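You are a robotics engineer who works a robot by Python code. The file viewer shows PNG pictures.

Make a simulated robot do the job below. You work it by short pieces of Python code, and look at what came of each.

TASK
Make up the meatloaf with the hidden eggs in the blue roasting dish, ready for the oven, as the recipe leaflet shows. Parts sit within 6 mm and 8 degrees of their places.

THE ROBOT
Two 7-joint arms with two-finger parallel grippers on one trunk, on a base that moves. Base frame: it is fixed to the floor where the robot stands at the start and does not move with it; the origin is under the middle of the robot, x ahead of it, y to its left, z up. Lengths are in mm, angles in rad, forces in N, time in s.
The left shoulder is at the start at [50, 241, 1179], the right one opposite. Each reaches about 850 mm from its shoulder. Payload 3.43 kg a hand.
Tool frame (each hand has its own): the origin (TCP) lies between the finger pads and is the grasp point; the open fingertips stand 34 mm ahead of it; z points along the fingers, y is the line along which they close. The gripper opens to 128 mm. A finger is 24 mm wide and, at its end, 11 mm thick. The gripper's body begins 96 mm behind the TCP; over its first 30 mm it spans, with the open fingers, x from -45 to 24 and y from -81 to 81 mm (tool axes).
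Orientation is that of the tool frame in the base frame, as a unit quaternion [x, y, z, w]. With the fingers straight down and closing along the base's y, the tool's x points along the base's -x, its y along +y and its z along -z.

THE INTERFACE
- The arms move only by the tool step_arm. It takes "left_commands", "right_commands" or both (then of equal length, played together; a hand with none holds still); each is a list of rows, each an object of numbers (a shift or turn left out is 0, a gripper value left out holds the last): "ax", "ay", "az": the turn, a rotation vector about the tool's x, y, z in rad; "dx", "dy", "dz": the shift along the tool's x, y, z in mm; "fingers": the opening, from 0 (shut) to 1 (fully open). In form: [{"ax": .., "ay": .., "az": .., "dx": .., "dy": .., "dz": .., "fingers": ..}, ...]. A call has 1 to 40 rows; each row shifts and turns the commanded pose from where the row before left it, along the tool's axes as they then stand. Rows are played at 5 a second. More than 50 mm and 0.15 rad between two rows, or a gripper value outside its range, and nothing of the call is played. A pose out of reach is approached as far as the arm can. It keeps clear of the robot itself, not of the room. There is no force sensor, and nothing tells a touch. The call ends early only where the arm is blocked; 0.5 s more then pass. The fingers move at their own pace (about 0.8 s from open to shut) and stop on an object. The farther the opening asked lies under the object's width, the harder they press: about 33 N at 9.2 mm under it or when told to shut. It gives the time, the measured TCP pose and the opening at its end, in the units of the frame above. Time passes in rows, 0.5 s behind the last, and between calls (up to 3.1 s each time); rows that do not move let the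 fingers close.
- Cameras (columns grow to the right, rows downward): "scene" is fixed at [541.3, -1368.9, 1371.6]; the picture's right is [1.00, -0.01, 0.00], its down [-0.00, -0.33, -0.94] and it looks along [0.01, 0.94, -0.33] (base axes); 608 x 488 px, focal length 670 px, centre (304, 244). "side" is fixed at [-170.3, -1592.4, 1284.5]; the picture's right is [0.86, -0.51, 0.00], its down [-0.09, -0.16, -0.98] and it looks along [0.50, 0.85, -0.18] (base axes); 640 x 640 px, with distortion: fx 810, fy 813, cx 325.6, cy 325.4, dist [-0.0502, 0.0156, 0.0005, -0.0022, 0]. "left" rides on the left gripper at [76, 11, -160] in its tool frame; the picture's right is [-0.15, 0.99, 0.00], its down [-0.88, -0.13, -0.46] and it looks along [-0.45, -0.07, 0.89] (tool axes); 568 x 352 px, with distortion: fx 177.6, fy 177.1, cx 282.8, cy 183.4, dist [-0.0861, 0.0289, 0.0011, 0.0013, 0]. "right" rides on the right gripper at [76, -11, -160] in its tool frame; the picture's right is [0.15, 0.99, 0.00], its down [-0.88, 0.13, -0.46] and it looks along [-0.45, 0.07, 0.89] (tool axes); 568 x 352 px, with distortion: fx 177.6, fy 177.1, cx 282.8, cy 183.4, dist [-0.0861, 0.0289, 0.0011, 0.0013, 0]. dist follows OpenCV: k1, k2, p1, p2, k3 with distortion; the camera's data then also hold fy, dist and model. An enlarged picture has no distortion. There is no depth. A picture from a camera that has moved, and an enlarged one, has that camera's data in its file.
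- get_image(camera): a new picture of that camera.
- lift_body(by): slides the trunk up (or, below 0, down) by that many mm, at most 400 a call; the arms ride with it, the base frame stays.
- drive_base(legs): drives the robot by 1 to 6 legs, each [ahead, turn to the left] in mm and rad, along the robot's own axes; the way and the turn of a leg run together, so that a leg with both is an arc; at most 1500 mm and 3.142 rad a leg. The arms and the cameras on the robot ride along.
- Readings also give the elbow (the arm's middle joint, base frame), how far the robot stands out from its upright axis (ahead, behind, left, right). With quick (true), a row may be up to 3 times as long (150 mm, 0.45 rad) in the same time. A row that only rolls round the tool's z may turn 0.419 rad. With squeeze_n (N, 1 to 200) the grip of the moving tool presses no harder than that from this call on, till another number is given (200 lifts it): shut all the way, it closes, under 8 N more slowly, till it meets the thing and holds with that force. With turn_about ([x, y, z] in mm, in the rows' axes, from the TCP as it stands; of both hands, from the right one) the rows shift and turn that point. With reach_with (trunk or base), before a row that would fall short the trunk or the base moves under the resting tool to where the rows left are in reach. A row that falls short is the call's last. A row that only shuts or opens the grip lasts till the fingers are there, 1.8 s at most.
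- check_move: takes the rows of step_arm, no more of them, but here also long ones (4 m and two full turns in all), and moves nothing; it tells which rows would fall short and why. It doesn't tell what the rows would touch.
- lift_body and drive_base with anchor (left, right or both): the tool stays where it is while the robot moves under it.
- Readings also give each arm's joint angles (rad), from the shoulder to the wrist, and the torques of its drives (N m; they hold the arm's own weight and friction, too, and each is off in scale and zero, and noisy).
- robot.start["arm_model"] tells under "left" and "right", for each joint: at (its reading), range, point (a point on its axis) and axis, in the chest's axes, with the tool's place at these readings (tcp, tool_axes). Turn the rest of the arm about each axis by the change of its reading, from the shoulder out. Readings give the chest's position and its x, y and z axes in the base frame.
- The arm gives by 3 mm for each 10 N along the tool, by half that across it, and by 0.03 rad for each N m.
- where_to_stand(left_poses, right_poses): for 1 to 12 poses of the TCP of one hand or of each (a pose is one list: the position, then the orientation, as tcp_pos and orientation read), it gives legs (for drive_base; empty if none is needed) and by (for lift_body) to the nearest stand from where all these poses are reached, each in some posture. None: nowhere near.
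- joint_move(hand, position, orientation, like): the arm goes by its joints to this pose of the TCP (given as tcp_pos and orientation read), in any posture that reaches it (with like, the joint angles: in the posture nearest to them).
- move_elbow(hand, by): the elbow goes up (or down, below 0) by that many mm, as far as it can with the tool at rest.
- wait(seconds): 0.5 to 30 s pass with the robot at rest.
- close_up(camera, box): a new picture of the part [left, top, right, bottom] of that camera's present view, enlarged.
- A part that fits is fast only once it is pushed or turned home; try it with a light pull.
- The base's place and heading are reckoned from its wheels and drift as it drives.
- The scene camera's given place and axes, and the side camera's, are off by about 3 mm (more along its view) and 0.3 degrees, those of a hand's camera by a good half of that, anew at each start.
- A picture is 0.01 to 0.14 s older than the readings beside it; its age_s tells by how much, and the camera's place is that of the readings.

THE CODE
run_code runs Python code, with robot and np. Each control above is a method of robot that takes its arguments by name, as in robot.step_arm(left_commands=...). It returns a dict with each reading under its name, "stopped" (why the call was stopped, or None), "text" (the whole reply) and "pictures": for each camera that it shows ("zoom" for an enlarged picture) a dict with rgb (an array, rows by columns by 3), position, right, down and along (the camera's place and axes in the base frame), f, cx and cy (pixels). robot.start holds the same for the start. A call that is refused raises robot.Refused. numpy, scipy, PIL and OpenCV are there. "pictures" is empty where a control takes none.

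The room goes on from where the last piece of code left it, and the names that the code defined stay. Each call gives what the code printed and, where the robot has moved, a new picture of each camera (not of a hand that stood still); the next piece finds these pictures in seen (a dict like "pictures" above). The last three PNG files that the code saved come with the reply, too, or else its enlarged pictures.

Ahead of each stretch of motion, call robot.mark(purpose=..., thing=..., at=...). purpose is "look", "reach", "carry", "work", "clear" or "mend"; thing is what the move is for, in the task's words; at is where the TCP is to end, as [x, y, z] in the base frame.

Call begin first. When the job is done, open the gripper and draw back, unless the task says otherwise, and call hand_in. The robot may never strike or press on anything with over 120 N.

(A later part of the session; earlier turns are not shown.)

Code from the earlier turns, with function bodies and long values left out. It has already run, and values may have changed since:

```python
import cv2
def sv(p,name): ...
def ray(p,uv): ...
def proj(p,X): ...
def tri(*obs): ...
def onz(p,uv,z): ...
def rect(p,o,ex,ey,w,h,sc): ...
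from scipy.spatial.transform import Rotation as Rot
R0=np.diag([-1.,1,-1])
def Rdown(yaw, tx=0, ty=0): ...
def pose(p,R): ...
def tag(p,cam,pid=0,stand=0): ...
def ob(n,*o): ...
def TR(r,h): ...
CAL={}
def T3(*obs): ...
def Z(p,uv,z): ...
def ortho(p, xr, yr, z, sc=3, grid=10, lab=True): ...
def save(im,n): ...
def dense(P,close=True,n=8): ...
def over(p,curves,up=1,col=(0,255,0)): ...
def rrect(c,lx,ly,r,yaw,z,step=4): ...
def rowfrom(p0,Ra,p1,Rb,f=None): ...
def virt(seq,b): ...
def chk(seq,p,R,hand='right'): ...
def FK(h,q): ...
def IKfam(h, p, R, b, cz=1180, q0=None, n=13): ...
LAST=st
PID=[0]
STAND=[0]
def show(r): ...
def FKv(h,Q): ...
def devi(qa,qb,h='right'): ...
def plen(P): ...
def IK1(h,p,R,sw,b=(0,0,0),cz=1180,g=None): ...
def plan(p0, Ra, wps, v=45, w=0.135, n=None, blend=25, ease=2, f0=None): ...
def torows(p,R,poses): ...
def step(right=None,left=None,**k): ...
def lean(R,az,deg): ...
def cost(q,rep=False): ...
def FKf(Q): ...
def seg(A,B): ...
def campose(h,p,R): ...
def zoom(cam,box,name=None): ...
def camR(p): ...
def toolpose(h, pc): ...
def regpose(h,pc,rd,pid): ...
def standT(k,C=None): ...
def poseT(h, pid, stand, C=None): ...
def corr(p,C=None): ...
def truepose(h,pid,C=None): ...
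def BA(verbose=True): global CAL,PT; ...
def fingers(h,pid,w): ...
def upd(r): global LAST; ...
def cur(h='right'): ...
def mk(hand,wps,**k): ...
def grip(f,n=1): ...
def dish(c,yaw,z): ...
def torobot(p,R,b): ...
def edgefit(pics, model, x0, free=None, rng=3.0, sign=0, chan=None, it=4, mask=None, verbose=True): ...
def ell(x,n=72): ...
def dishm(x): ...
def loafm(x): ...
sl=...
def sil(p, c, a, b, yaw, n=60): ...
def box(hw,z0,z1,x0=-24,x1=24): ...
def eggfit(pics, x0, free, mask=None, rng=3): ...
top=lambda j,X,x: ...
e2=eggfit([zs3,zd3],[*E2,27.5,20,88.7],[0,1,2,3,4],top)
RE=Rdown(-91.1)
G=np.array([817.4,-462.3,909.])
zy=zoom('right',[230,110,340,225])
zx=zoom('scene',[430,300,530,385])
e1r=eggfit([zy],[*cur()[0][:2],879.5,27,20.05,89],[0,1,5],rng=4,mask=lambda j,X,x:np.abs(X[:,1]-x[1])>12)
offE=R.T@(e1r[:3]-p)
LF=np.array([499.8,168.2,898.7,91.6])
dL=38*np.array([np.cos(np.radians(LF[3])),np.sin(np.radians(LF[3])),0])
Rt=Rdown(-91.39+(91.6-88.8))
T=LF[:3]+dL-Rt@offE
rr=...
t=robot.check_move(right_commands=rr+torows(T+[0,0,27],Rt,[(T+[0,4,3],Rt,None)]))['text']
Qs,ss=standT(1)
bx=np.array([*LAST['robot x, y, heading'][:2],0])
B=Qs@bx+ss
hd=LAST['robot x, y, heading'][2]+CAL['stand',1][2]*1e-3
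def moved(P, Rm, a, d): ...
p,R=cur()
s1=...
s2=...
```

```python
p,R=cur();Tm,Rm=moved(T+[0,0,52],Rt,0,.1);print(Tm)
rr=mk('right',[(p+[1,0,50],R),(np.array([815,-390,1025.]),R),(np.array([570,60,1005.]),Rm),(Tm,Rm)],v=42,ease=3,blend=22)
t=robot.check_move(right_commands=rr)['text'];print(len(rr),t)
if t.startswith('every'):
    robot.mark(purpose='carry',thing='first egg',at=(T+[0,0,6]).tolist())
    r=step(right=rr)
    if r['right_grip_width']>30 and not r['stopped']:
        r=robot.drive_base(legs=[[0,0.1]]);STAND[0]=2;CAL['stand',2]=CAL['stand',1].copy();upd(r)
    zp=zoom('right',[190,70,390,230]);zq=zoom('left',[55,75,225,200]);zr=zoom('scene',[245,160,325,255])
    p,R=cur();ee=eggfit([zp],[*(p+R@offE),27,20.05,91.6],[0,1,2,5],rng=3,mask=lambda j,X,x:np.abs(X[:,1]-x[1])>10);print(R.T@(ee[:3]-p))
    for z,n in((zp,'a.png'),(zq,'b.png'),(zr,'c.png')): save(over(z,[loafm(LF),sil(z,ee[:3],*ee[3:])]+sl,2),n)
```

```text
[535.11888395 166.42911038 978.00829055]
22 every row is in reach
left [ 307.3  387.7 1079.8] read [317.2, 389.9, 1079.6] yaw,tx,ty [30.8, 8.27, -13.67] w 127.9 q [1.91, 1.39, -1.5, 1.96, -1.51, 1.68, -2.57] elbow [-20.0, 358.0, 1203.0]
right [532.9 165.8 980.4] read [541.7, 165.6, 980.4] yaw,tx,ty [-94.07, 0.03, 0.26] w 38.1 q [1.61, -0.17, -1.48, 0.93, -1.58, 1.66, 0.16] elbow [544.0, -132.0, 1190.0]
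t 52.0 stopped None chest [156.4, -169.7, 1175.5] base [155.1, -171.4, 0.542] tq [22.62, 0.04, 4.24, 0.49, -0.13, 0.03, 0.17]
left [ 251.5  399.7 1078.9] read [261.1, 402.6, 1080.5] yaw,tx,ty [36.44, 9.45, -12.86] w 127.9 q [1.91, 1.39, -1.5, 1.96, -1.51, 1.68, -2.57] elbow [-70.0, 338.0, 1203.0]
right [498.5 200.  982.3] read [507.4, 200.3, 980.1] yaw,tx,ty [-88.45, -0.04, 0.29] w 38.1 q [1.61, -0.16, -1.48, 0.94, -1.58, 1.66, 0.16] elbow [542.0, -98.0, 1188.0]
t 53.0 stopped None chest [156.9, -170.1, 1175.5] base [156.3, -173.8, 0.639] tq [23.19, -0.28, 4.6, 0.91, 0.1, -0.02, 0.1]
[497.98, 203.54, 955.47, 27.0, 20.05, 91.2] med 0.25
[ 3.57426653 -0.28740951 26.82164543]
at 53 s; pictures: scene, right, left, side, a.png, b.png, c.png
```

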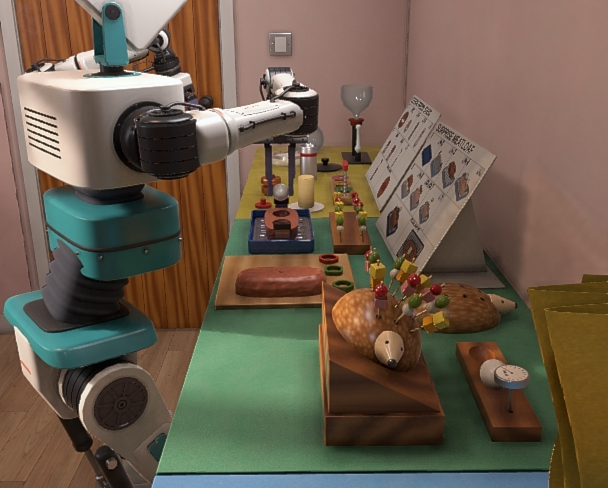

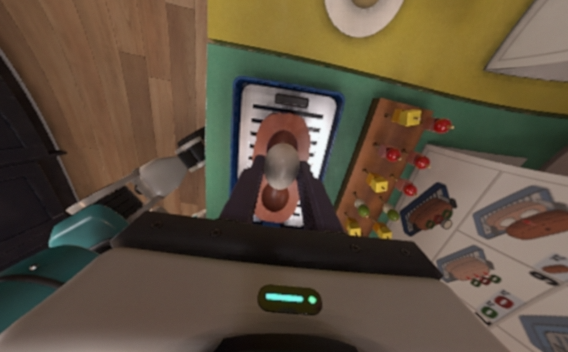

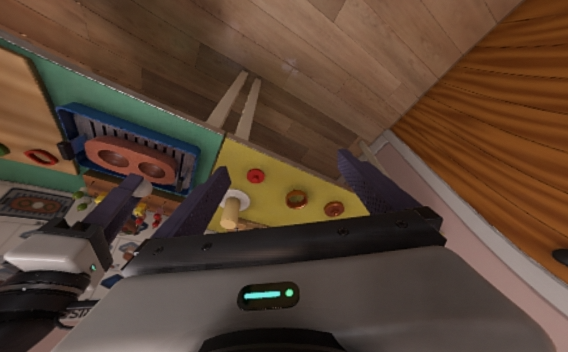

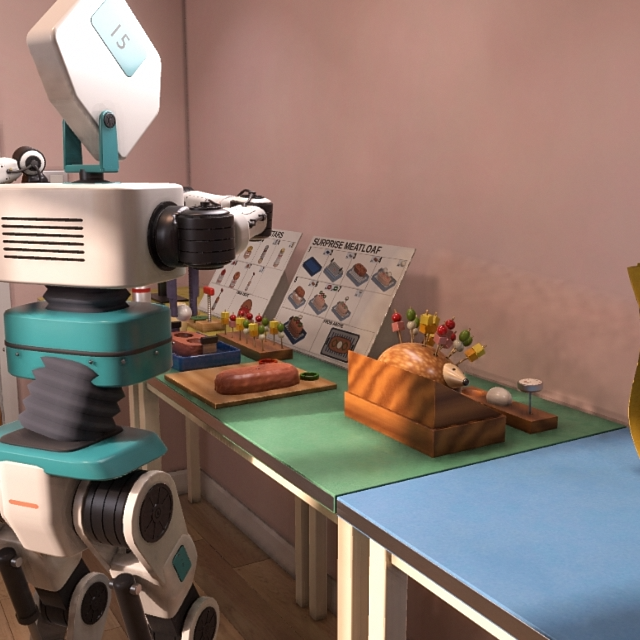

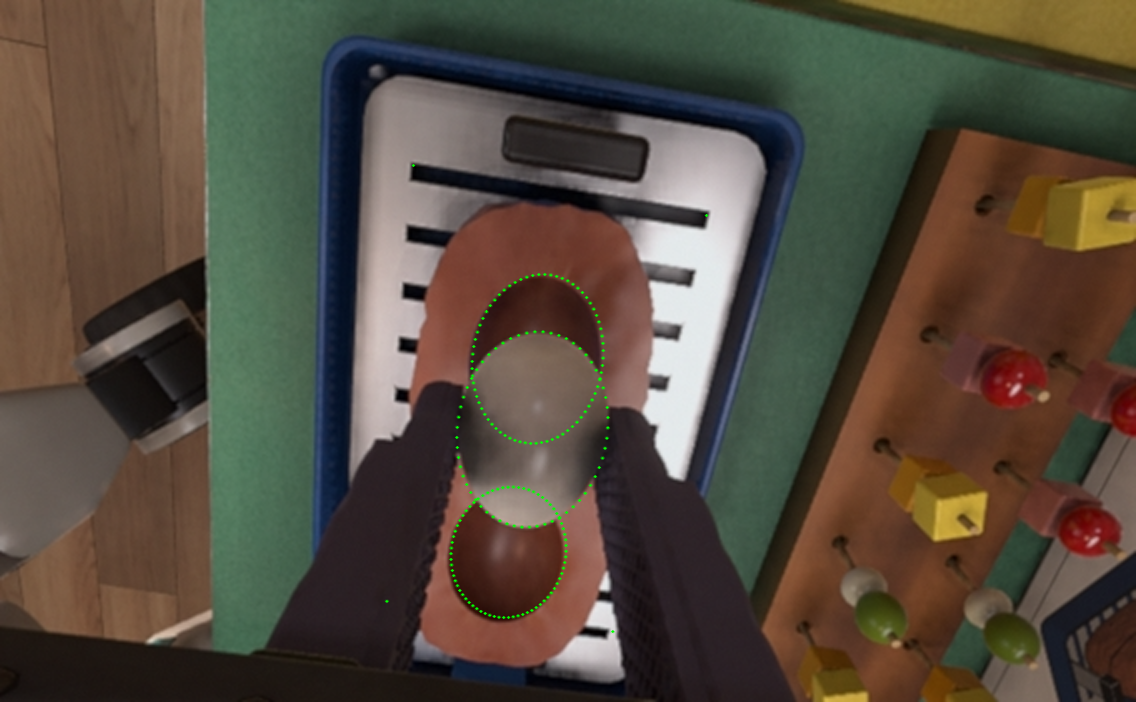

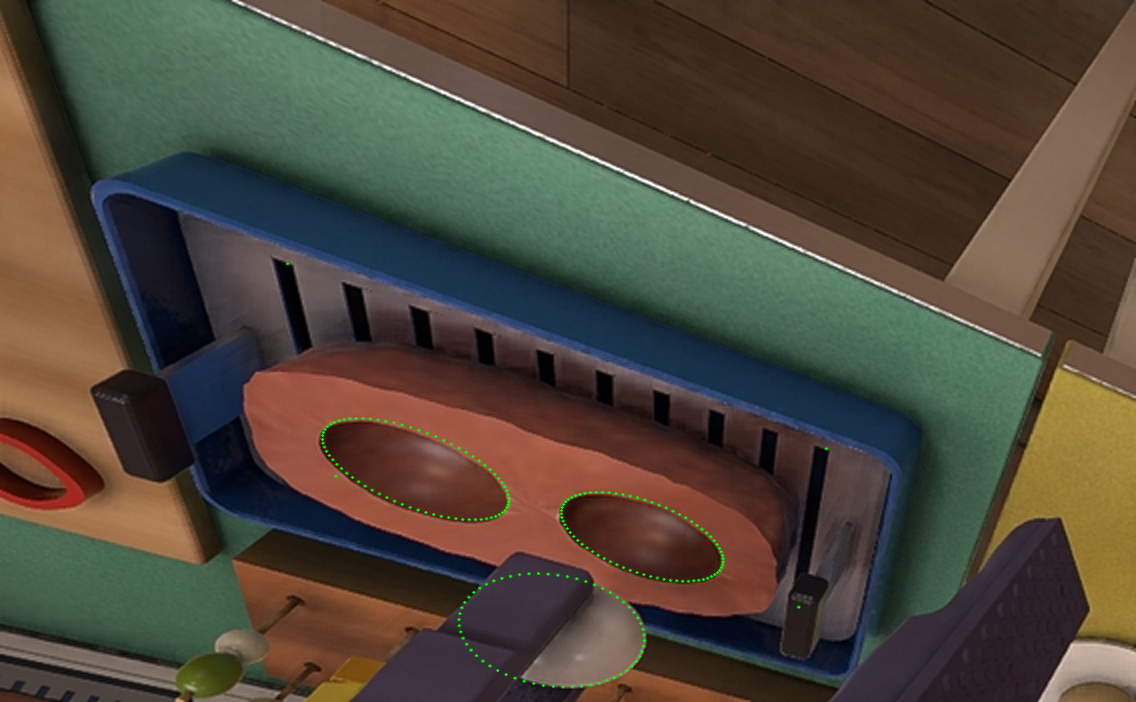

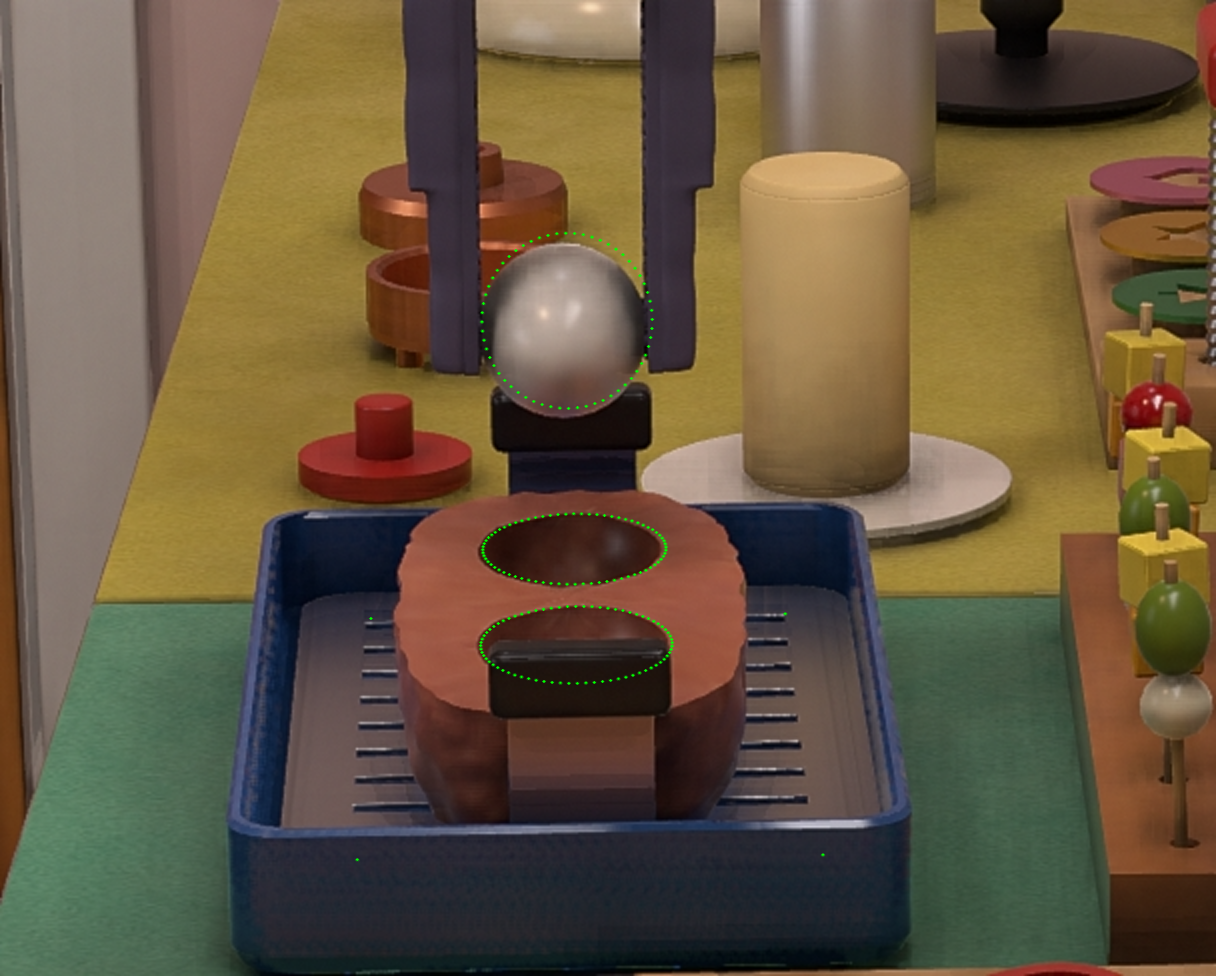

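```python
def outside_egg(z,ee):
    cont=proj(corr(z),sil(z,ee[:3],ee[3]+2,ee[4]+2,ee[5])).astype(np.float32)
    return lambda j,X,uv:np.array([cv2.pointPolygonTest(cont,(float(a),float(b)),False)<0 for a,b in uv])
lh=edgefit([zp],loafm,LF,mask=outside_egg(zp,ee),rng=2)
ls=edgefit([zq,zr],loafm,LF,rng=2)
tg=lh[:3]+dL;d=tg-ee[:3];print(d)
p,R=cur();Rt=Rot.from_rotvec([0,0,np.radians(.3)]).as_matrix()@R
T=p+[d[0],d[1],0];T[2]=p[2]-(953.3-898.7-8.2);print(T)
r=step(right=mk('right',[(T+[0,0,22],Rt),(T,Rt)],v=10,blend=6))
zp=zoom('right',[200,90,380,230]);zq=zoom('left',[70,105,200,195]);zr=zoom('scene',[250,180,315,245])
p,R=cur();ee=eggfit([zp],[*(p+R@offE),27,20.05,91.6],[0,1,2,5],rng=3,mask=lambda j,X,x:np.abs(X[:,1]-x[1])>10)
for z,n in((zp,'a.png'),(zq,'b.png'),(zr,'c.png')): save(over(z,[loafm(LF),sil(z,ee[:3],*ee[3:])],2),n)
```

```text
[498.92, 167.54, 900.86, 91.6] med px 0.14 [89]
[501.01, 167.72, 899.07, 91.83] med px 0.33 [142, 68]
[ -0.11761485   1.98686091 -54.60913903]
[498.38005177 201.97568984 935.8885921 ]
left [ 251.   400.  1078.9] read [260.7, 402.9, 1080.4] yaw,tx,ty [36.47, 9.45, -12.84] w 127.9 q [1.91, 1.39, -1.5, 1.96, -1.51, 1.68, -2.57] elbow [-70.0, 338.0, 1203.0]
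right [498.  201.9 934. ] read [507.6, 202.5, 932.7] yaw,tx,ty [-88.32, 0.03, 0.28] w 38.1 q [1.54, -0.17, -1.53, 0.94, -1.62, 1.59, 0.16] elbow [541.0, -95.0, 1162.0]
t 54.7 stopped None chest [156.6, -169.9, 1175.5] base [156.3, -173.8, 0.641] tq [22.96, -0.31, 4.21, 1.11, -0.01, 0.05, 0.05]
[497.57, 205.11, 906.14, 27.0, 20.05, 91.57] med 0.43
at 55 s; pictures: scene, right, side, a.png, b.png, c.png
```

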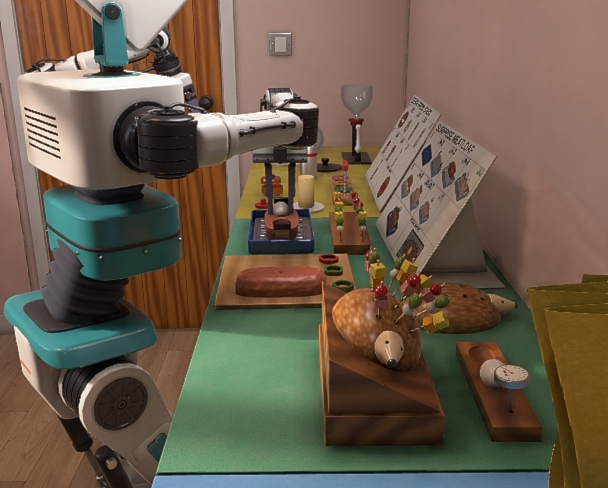

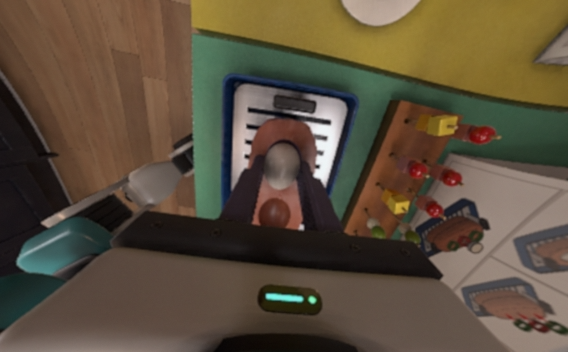

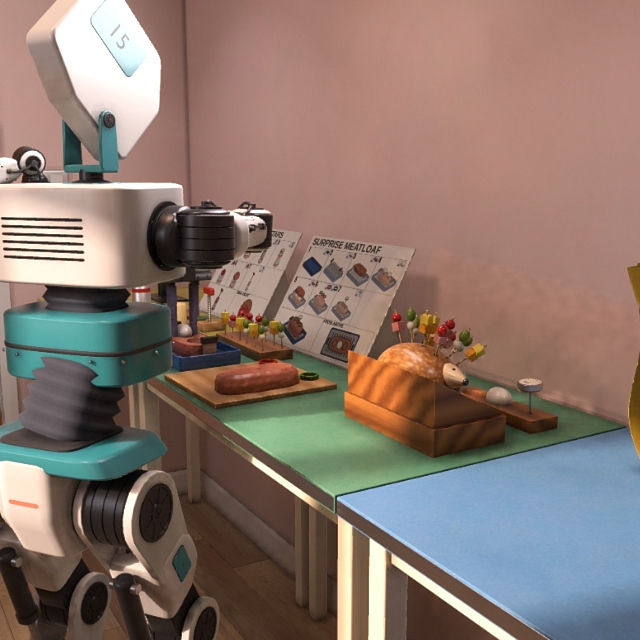

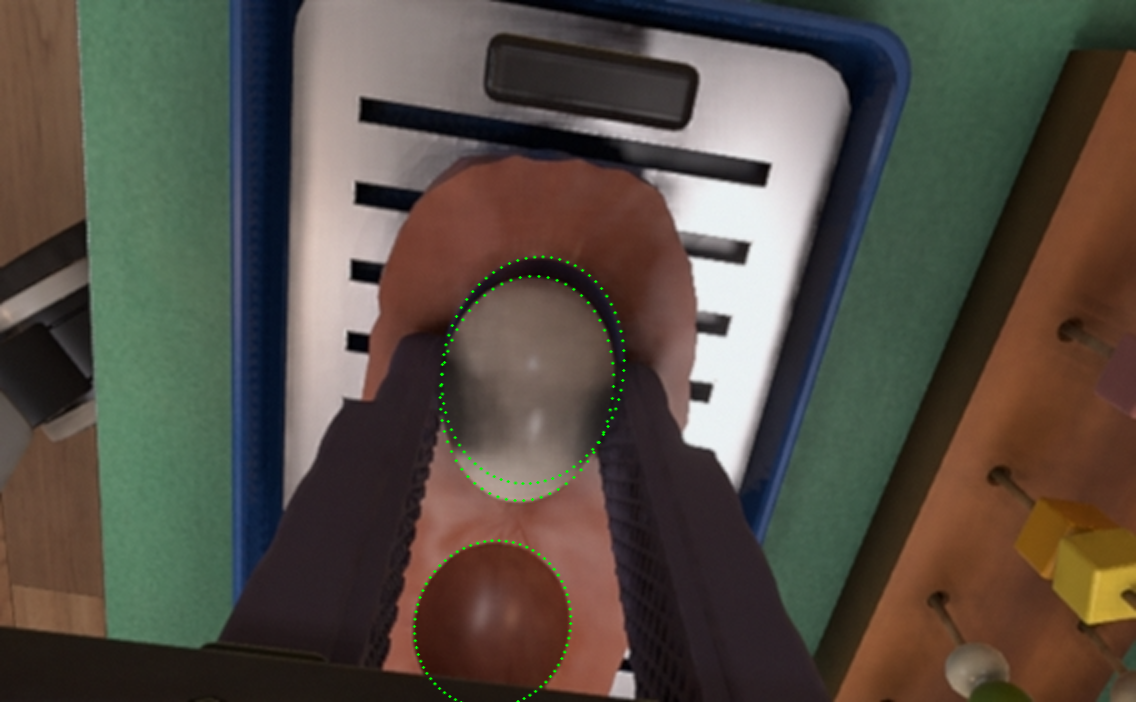

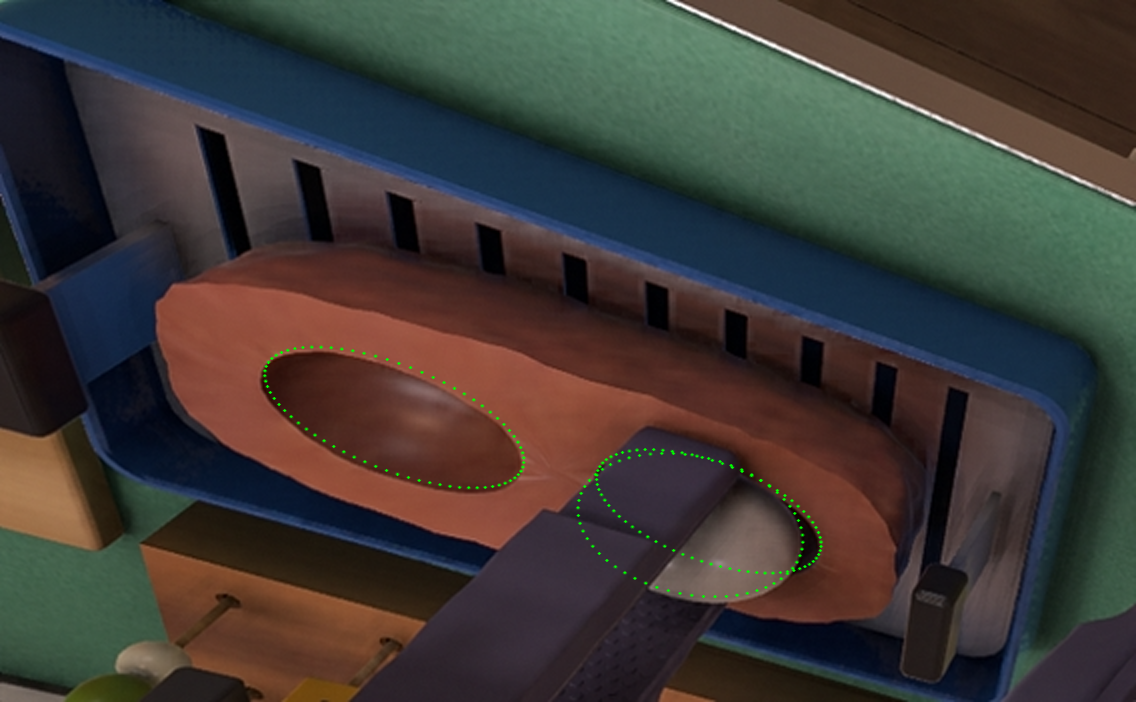

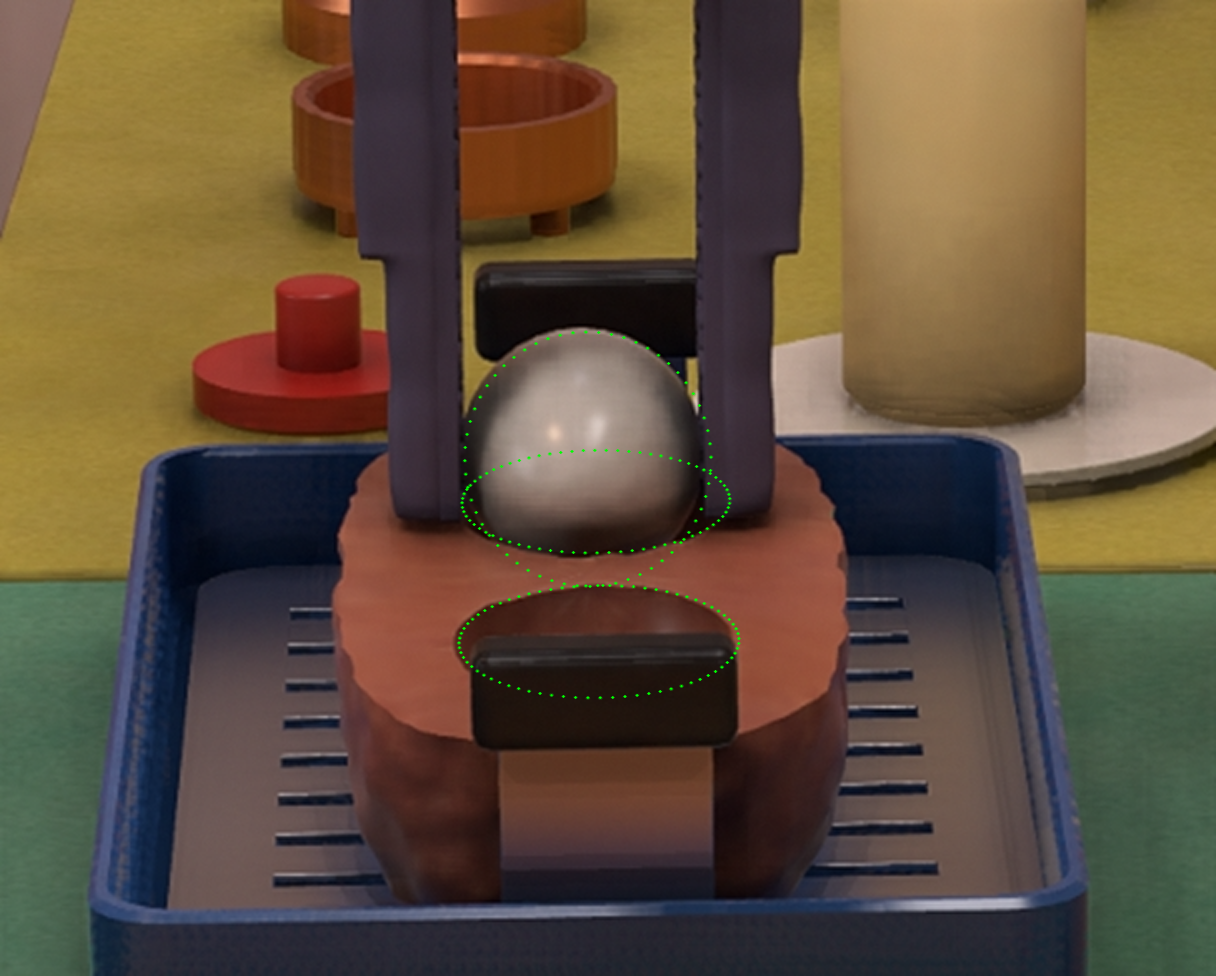

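```python
p,R=cur();RE=Rdown(-91.2,0,2)
H=np.array([816.5,-537,945.])
rr=grip(.42)+[{'dx':0.}]+mk('right',[(p+[0,0,45],R,.42),(np.array([560,70,1015.]),R,.44),(np.array([817,-400,1030.]),RE,.44),(H+[2,5,62],RE,.44),(H+[1.2,0,0],RE,.44)],v=45,ease=2,blend=22)
t=robot.check_move(right_commands=rr)['text'];print(len(rr),t)
if t.startswith('every'):
    robot.mark(purpose='clear',thing='first egg',at=(p+[0,0,45]).tolist())
    robot.mark(purpose='reach',thing='second egg',at=[816.5,-537,909])
    r=step(right=rr)
    zy=zoom('right',[220,110,340,230]);zu=zoom('side',[340,200,560,430],'b.png');zq=zoom('left',[70,105,200,195],'c.png');zr=zoom('scene',[250,180,315,245])
    e2r=eggfit([zy],e2,[0,1,5],rng=6)
    save(over(zy,[sil(zy,e2r[:3],*e2r[3:])]+fingers('right',PID[0],56),2),'a.png')
    ep=eggfit([zq,zr],[498.7,206.2,897.5,27,20.05,91.6],[0,1,2,5],top)
```

```text
25 every row is in reach
left [ 251.   400.1 1078.8] read [260.6, 403.0, 1080.3] yaw,tx,ty [36.49, 9.44, -12.84] w 127.9 q [1.91, 1.39, -1.5, 1.96, -1.51, 1.68, -2.57] elbow [-70.0, 338.0, 1203.0]
right [ 820.4 -533.9  945.4] read [818.6, -537.1, 944.0] yaw,tx,ty [-90.96, -0.03, 1.8] w 56.1 q [1.37, 1.62, -1.37, 1.19, -1.56, 1.61, -1.33] elbow [529.0, -583.0, 1177.0]
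t 60.6 stopped None chest [156.6, -169.8, 1175.5] base [156.3, -173.8, 0.641] tq [6.87, 1.63, 4.67, 0.42, 0.22, 0.11, 0.12]
[814.88, -539.03, 879.56, 26.94, 20.05, 88.22] med 0.42
[498.92, 205.85, 897.36, 27.0, 20.05, 91.54] med 0.39
at 61 s; pictures: scene, right, side, b.png, c.png, a.png
```

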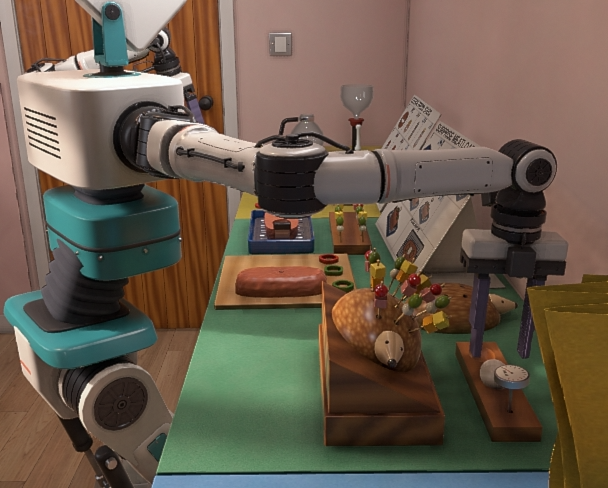

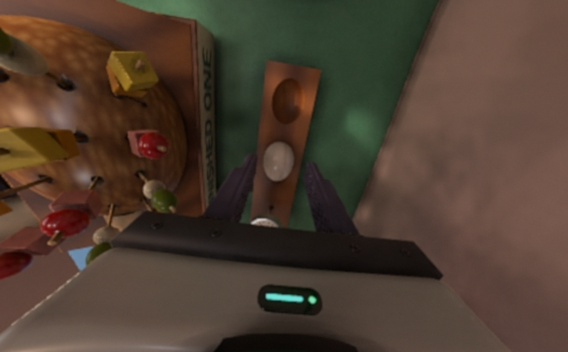

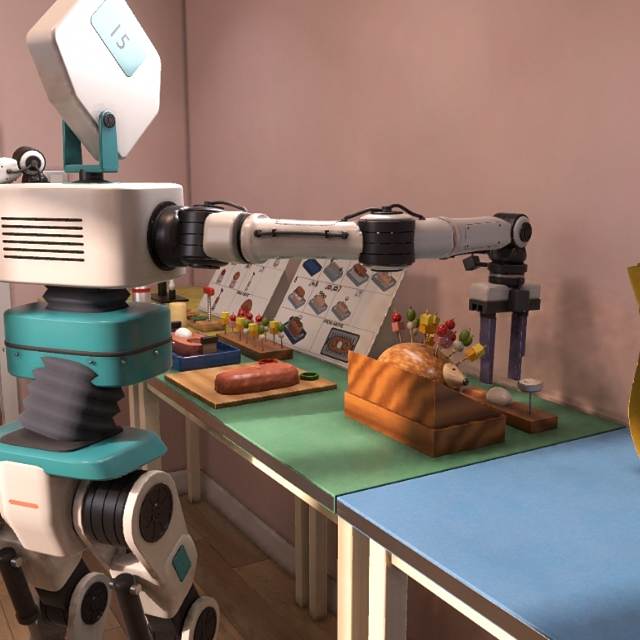

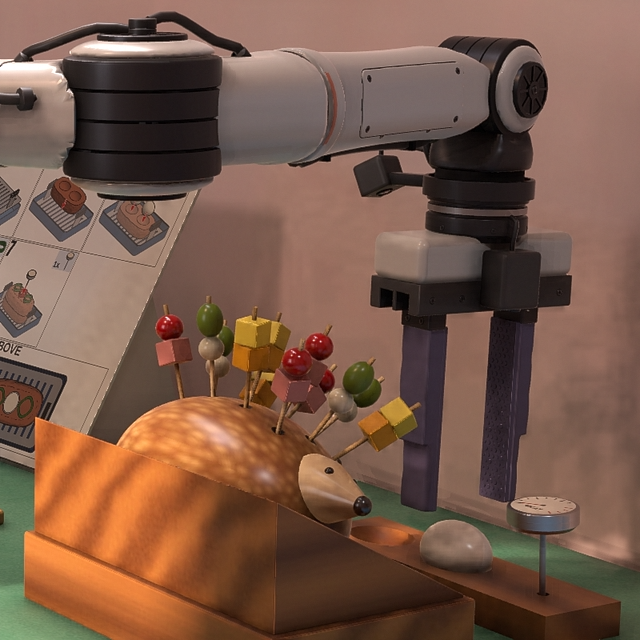

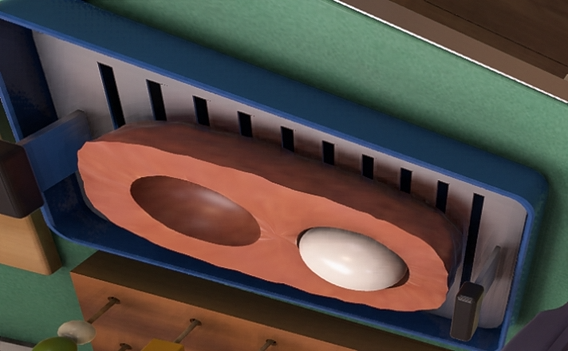

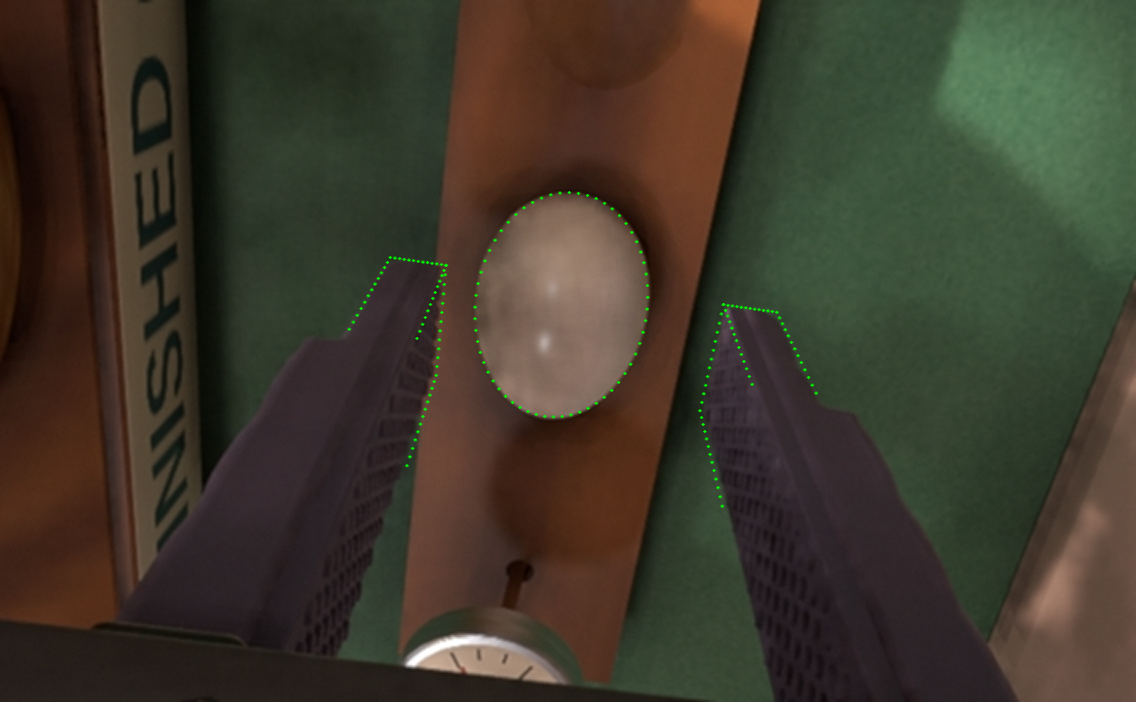

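```python
p,R=cur();G=np.array([816.7,-537.4,910.])
r=step(right=mk('right',[(G+[.6,0,18],RE),(G,RE)],v=11,blend=6)+grip(0),squeeze_n=10)
zy=zoom('right',[230,110,340,225])
e2r=eggfit([zy],[*cur()[0][:2],879.5,27,20.05,89],[0,1,2,5],rng=4,mask=lambda j,X,x:np.abs(X[:,1]-x[1])>10)
p,R=cur();offE=R.T@(e2r[:3]-p);print(offE)
save(over(zy,[sil(zy,e2r[:3],*e2r[3:])],2),'a.png')
if 35<r['right_grip_width']<42 and abs(offE[0])<6 and offE[2]<30.5:
    yw=Rot.from_matrix(R@R0.T).as_euler('zxy',degrees=True)[0]
    Rt=Rdown(yw+(91.6-88.7));T=LF[:3]-dL-Rt@offE;print(T)
    rr=mk('right',[(p+[3,0,50],R),(p+[4,20,90],R),(np.array([815,-390,1025.]),R),(np.array([540,50,1005.]),Rt),(T+[0,-2,55],Rt),(T+[0,0,30],Rt)],v=42,ease=3,blend=20)
    t=robot.check_move(right_commands=rr)['text'];print(len(rr),t)
    if t.startswith('every'):
        robot.mark(purpose='carry',thing='second egg',at=(T+[0,0,7]).tolist())
        r=step(right=rr)
        zp=zoom('right',[200,50,380,220]);zq=zoom('left',[70,105,200,195]);zr=zoom('scene',[250,175,315,245])
        p,R=cur();ee=eggfit([zp],[*(p+R@offE),27,20.05,91.6],[0,1,2,5],rng=3,mask=lambda j,X,x:np.abs(X[:,1]-x[1])>10);print(R.T@(ee[:3]-p))
        for z,n in((zp,'a.png'),(zq,'b.png'),(zr,'c.png')): save(over(z,[loafm(LF),sil(z,ee[:3],*ee[3:])],2),n)
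```

```text
left [ 250.9  400.  1078.9] read [260.6, 402.9, 1080.4] yaw,tx,ty [36.48, 9.44, -12.84] w 127.9 q [1.91, 1.39, -1.5, 1.96, -1.51, 1.68, -2.57] elbow [-70.0, 338.0, 1203.0]
right [ 814.6 -540.1  912.1] read [814.0, -542.5, 909.9] yaw,tx,ty [-91.43, -0.1, 2.43] w 38.3 q [1.3, 1.63, -1.43, 1.19, -1.5, 1.5, -1.33] elbow [524.0, -582.0, 1175.0]
t 63.8 stopped None chest [156.5, -169.9, 1175.5] base [156.3, -173.8, 0.641] tq [7.58, 2.36, 4.29, -0.49, 0.07, 0.24, 0.08]
[813.14, -539.23, 881.58, 27.0, 20.05, 88.56] med 0.45
[ 0.94580276 -0.15465986 30.54141944]
at 64 s; pictures: scene, right, side, a.png
```

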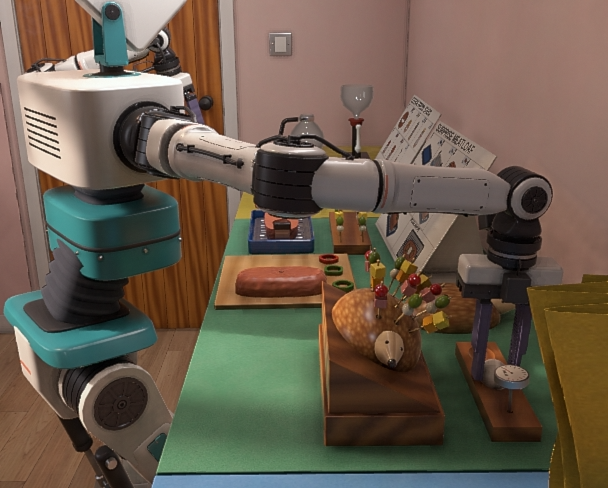

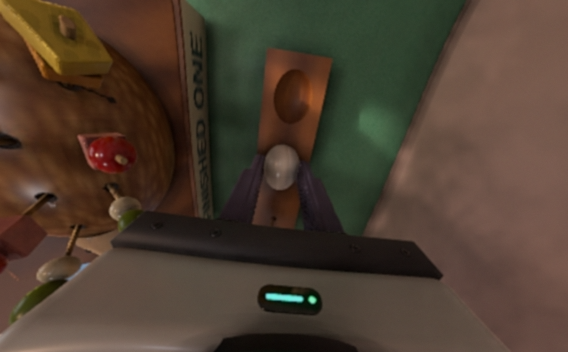

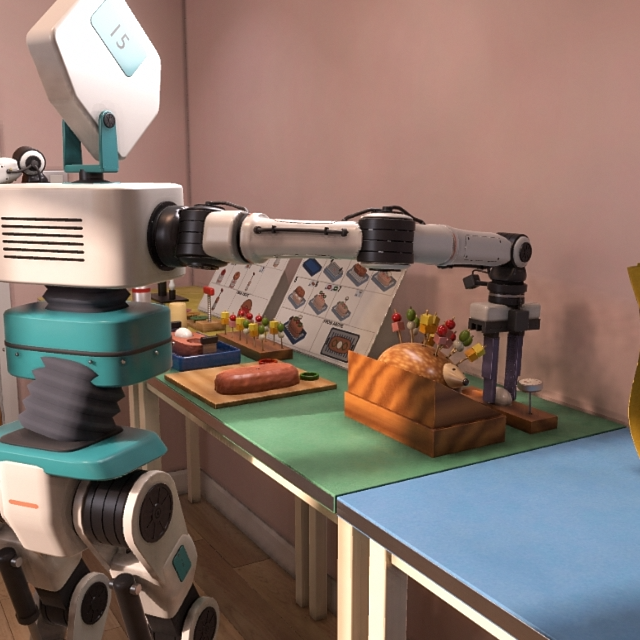

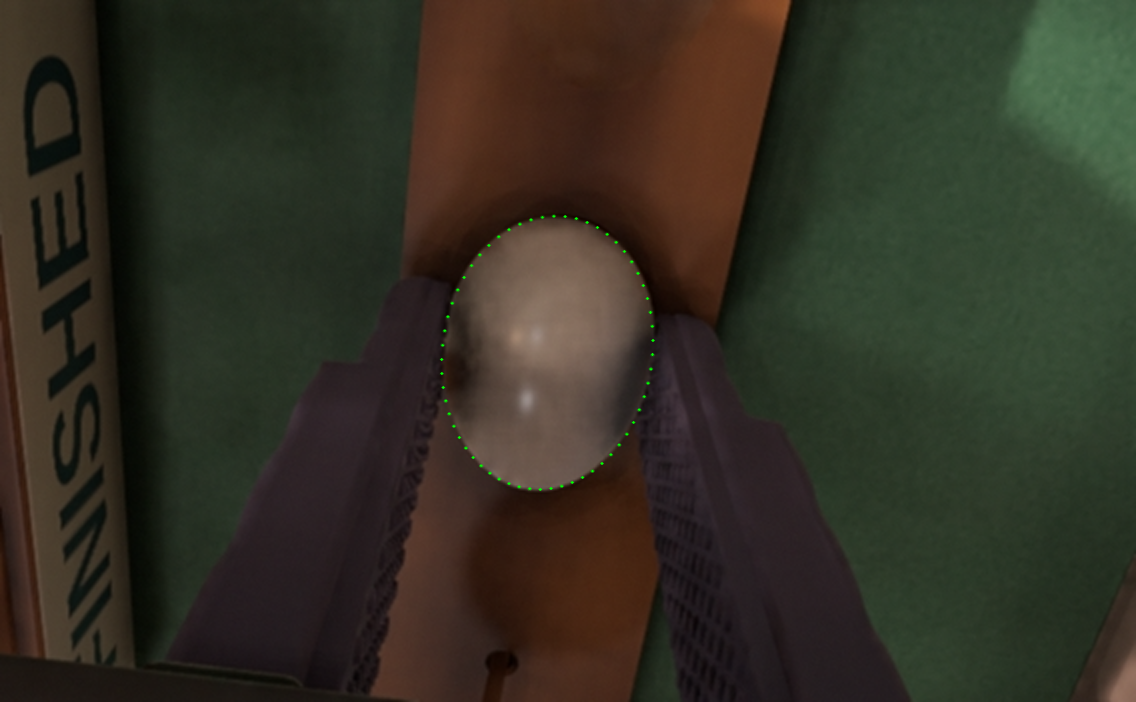

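```python
zx=zoom('scene',[455,335,535,400]);zz=zoom('side',[470,365,530,420])
ef=eggfit([zx,zz],e2,[0,1,2],top)
save(over(zx,[sil(zx,ef[:3],*ef[3:]),ell([*ef[:3],27,20,88.7])],1.5),'a.png');save(over(zz,[sil(zz,ef[:3],*ef[3:]),ell([*ef[:3],27,20,88.7])],1.5),'b.png')
```

```text
[816.51, -535.29, 879.84, 26.94, 20.05, 88.7] med 0.32
at 64 s; pictures: a.png, b.png
```

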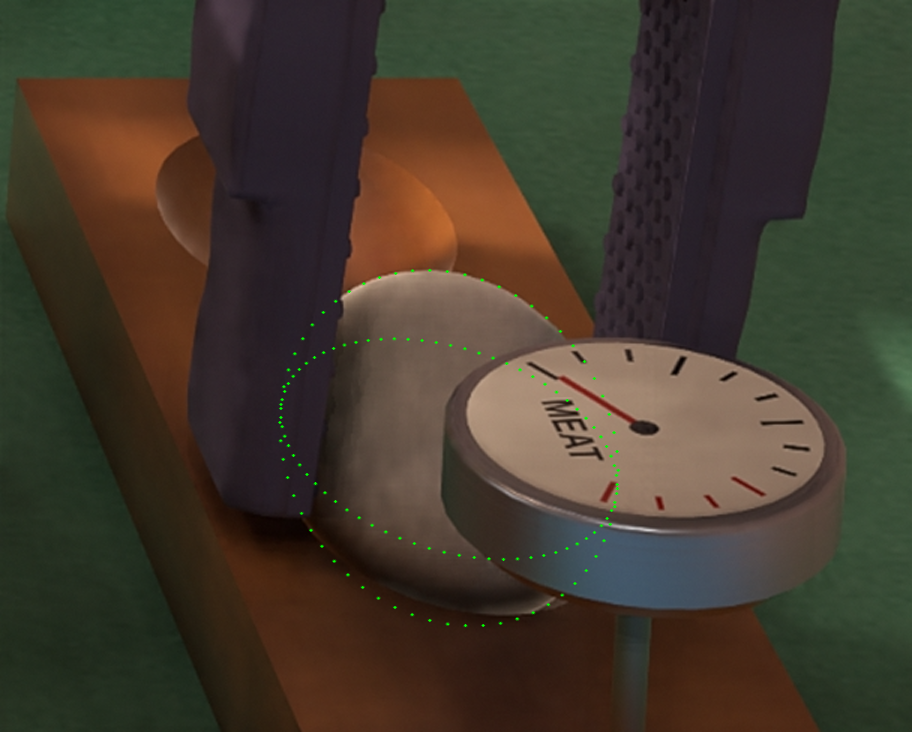

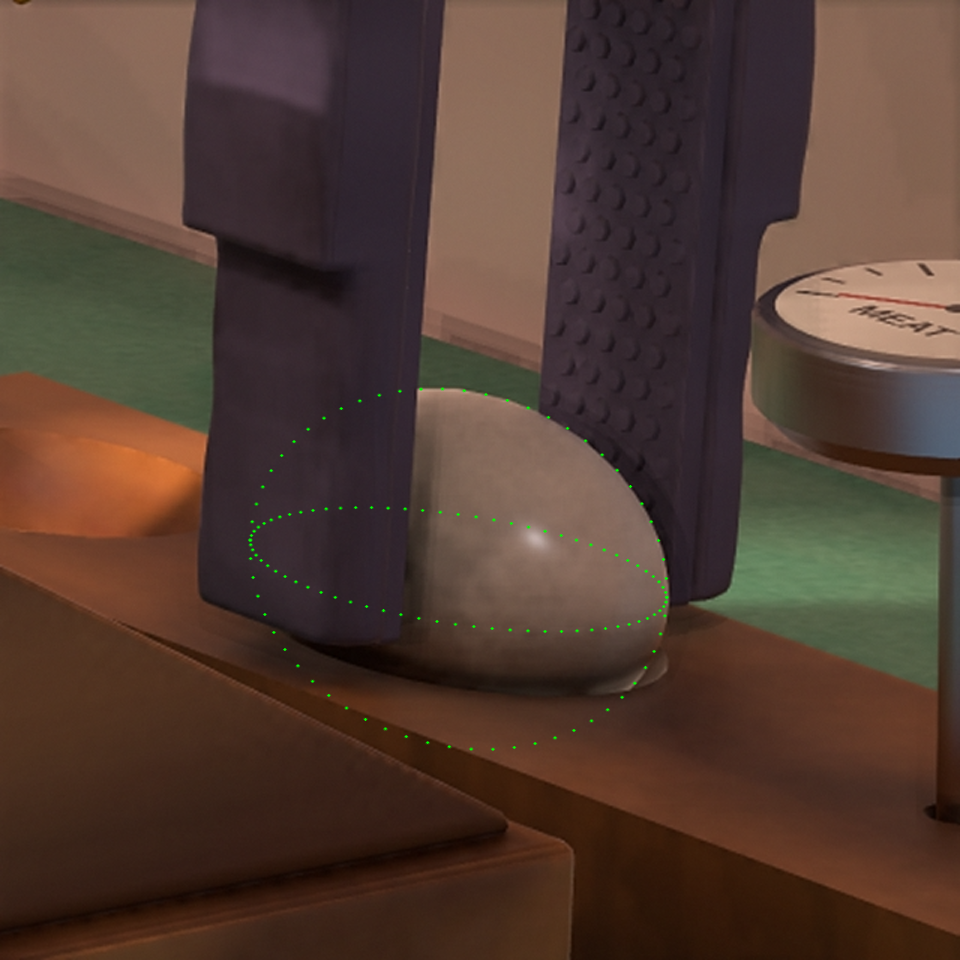

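```python
p,R=cur();yw=Rot.from_matrix(R@R0.T).as_euler('zxy',degrees=True)[0]
Rt=Rdown(yw+(91.6-88.7));T=LF[:3]-dL-Rt@offE;print(T)
robot.mark(purpose='carry',thing='second egg',at=(T+[0,0,5]).tolist())
r=step(right=mk('right',[(p+[1,0,22],R)],v=11,ease=1))
zy=zoom('right',[230,110,340,225]);p,R=cur()
ee=eggfit([zy],[*(p+R@offE),27,20.05,89],[0,1,2,5],rng=3,mask=lambda j,X,x:np.abs(X[:,1]-x[1])>10);o2=R.T@(ee[:3]-p);print(o2)
if r['right_grip_width']>37 and o2[2]<31.5:
    rr=mk('right',[(p+[3,0,35],R),(p+[5,25,72],R),(np.array([815,-390,1025.]),R),(np.array([540,50,1005.]),Rt),(T+[0,-2,55],Rt),(T+[0,0,30],Rt)],v=42,ease=3,blend=20)
    t=robot.check_move(right_commands=rr)['text'];print(len(rr),t)
    if t.startswith('every'):
        r=step(right=rr)
        zp=zoom('right',[200,50,380,220]);zq=zoom('left',[70,105,200,195]);zr=zoom('scene',[250,175,315,245])
        p,R=cur();ee=eggfit([zp],[*(p+R@offE),27,20.05,91.6],[0,1,2,5],rng=3,mask=lambda j,X,x:np.abs(X[:,1]-x[1])>10);print(R.T@(ee[:3]-p))
        for z,n in((zp,'a.png'),(zq,'b.png'),(zr,'c.png')): save(over(z,[loafm(LF),sil(z,ee[:3],*ee[3:])],2),n)
```

```text
[501.03990621 129.27329395 929.24141944]
left [ 251.   400.  1078.9] read [260.6, 402.9, 1080.4] yaw,tx,ty [36.48, 9.45, -12.84] w 127.9 q [1.91, 1.39, -1.5, 1.96, -1.51, 1.68, -2.57] elbow [-70.0, 338.0, 1203.0]
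right [ 816.9 -538.8  933.4] read [816.7, -542.2, 931.7] yaw,tx,ty [-91.52, -0.12, 2.29] w 37.9 q [1.33, 1.63, -1.38, 1.19, -1.53, 1.57, -1.33] elbow [529.0, -584.0, 1179.0]
t 65.0 stopped None chest [156.6, -169.9, 1175.5] base [156.3, -173.8, 0.641] tq [8.7, 2.64, 4.97, -0.5, -0.03, 0.24, 0.07]
[815.55, -537.59, 903.56, 27.0, 20.05, 88.56] med 0.56
[ 1.26072521 -0.20304202 29.90111006]
23 every row is in reach
left [ 251.   399.9 1078.9] read [260.7, 402.9, 1080.5] yaw,tx,ty [36.47, 9.45, -12.84] w 127.9 q [1.88, 1.39, -1.49, 1.96, -1.52, 1.68, -2.57] elbow [-70.0, 335.0, 1204.0]
right [497.4 124.5 962.9] read [504.5, 126.9, 961.4] yaw,tx,ty [-88.39, -0.2, 0.06] w 37.9 q [1.52, 0.1, -1.45, 1.42, -1.64, 1.68, 0.36] elbow [596.0, -161.0, 1168.0]
t 70.0 stopped None chest [156.2, -170.5, 1178.2] base [156.3, -173.8, 0.641] tq [21.79, -0.42, 5.27, 1.38, -0.04, 0.02, 0.12]
[496.8, 126.07, 933.79, 27.0, 20.05, 89.98] med 0.36
[ 1.66122203 -0.51167622 29.05197122]
at 70 s; pictures: scene, right, side, a.png, b.png, c.png
```

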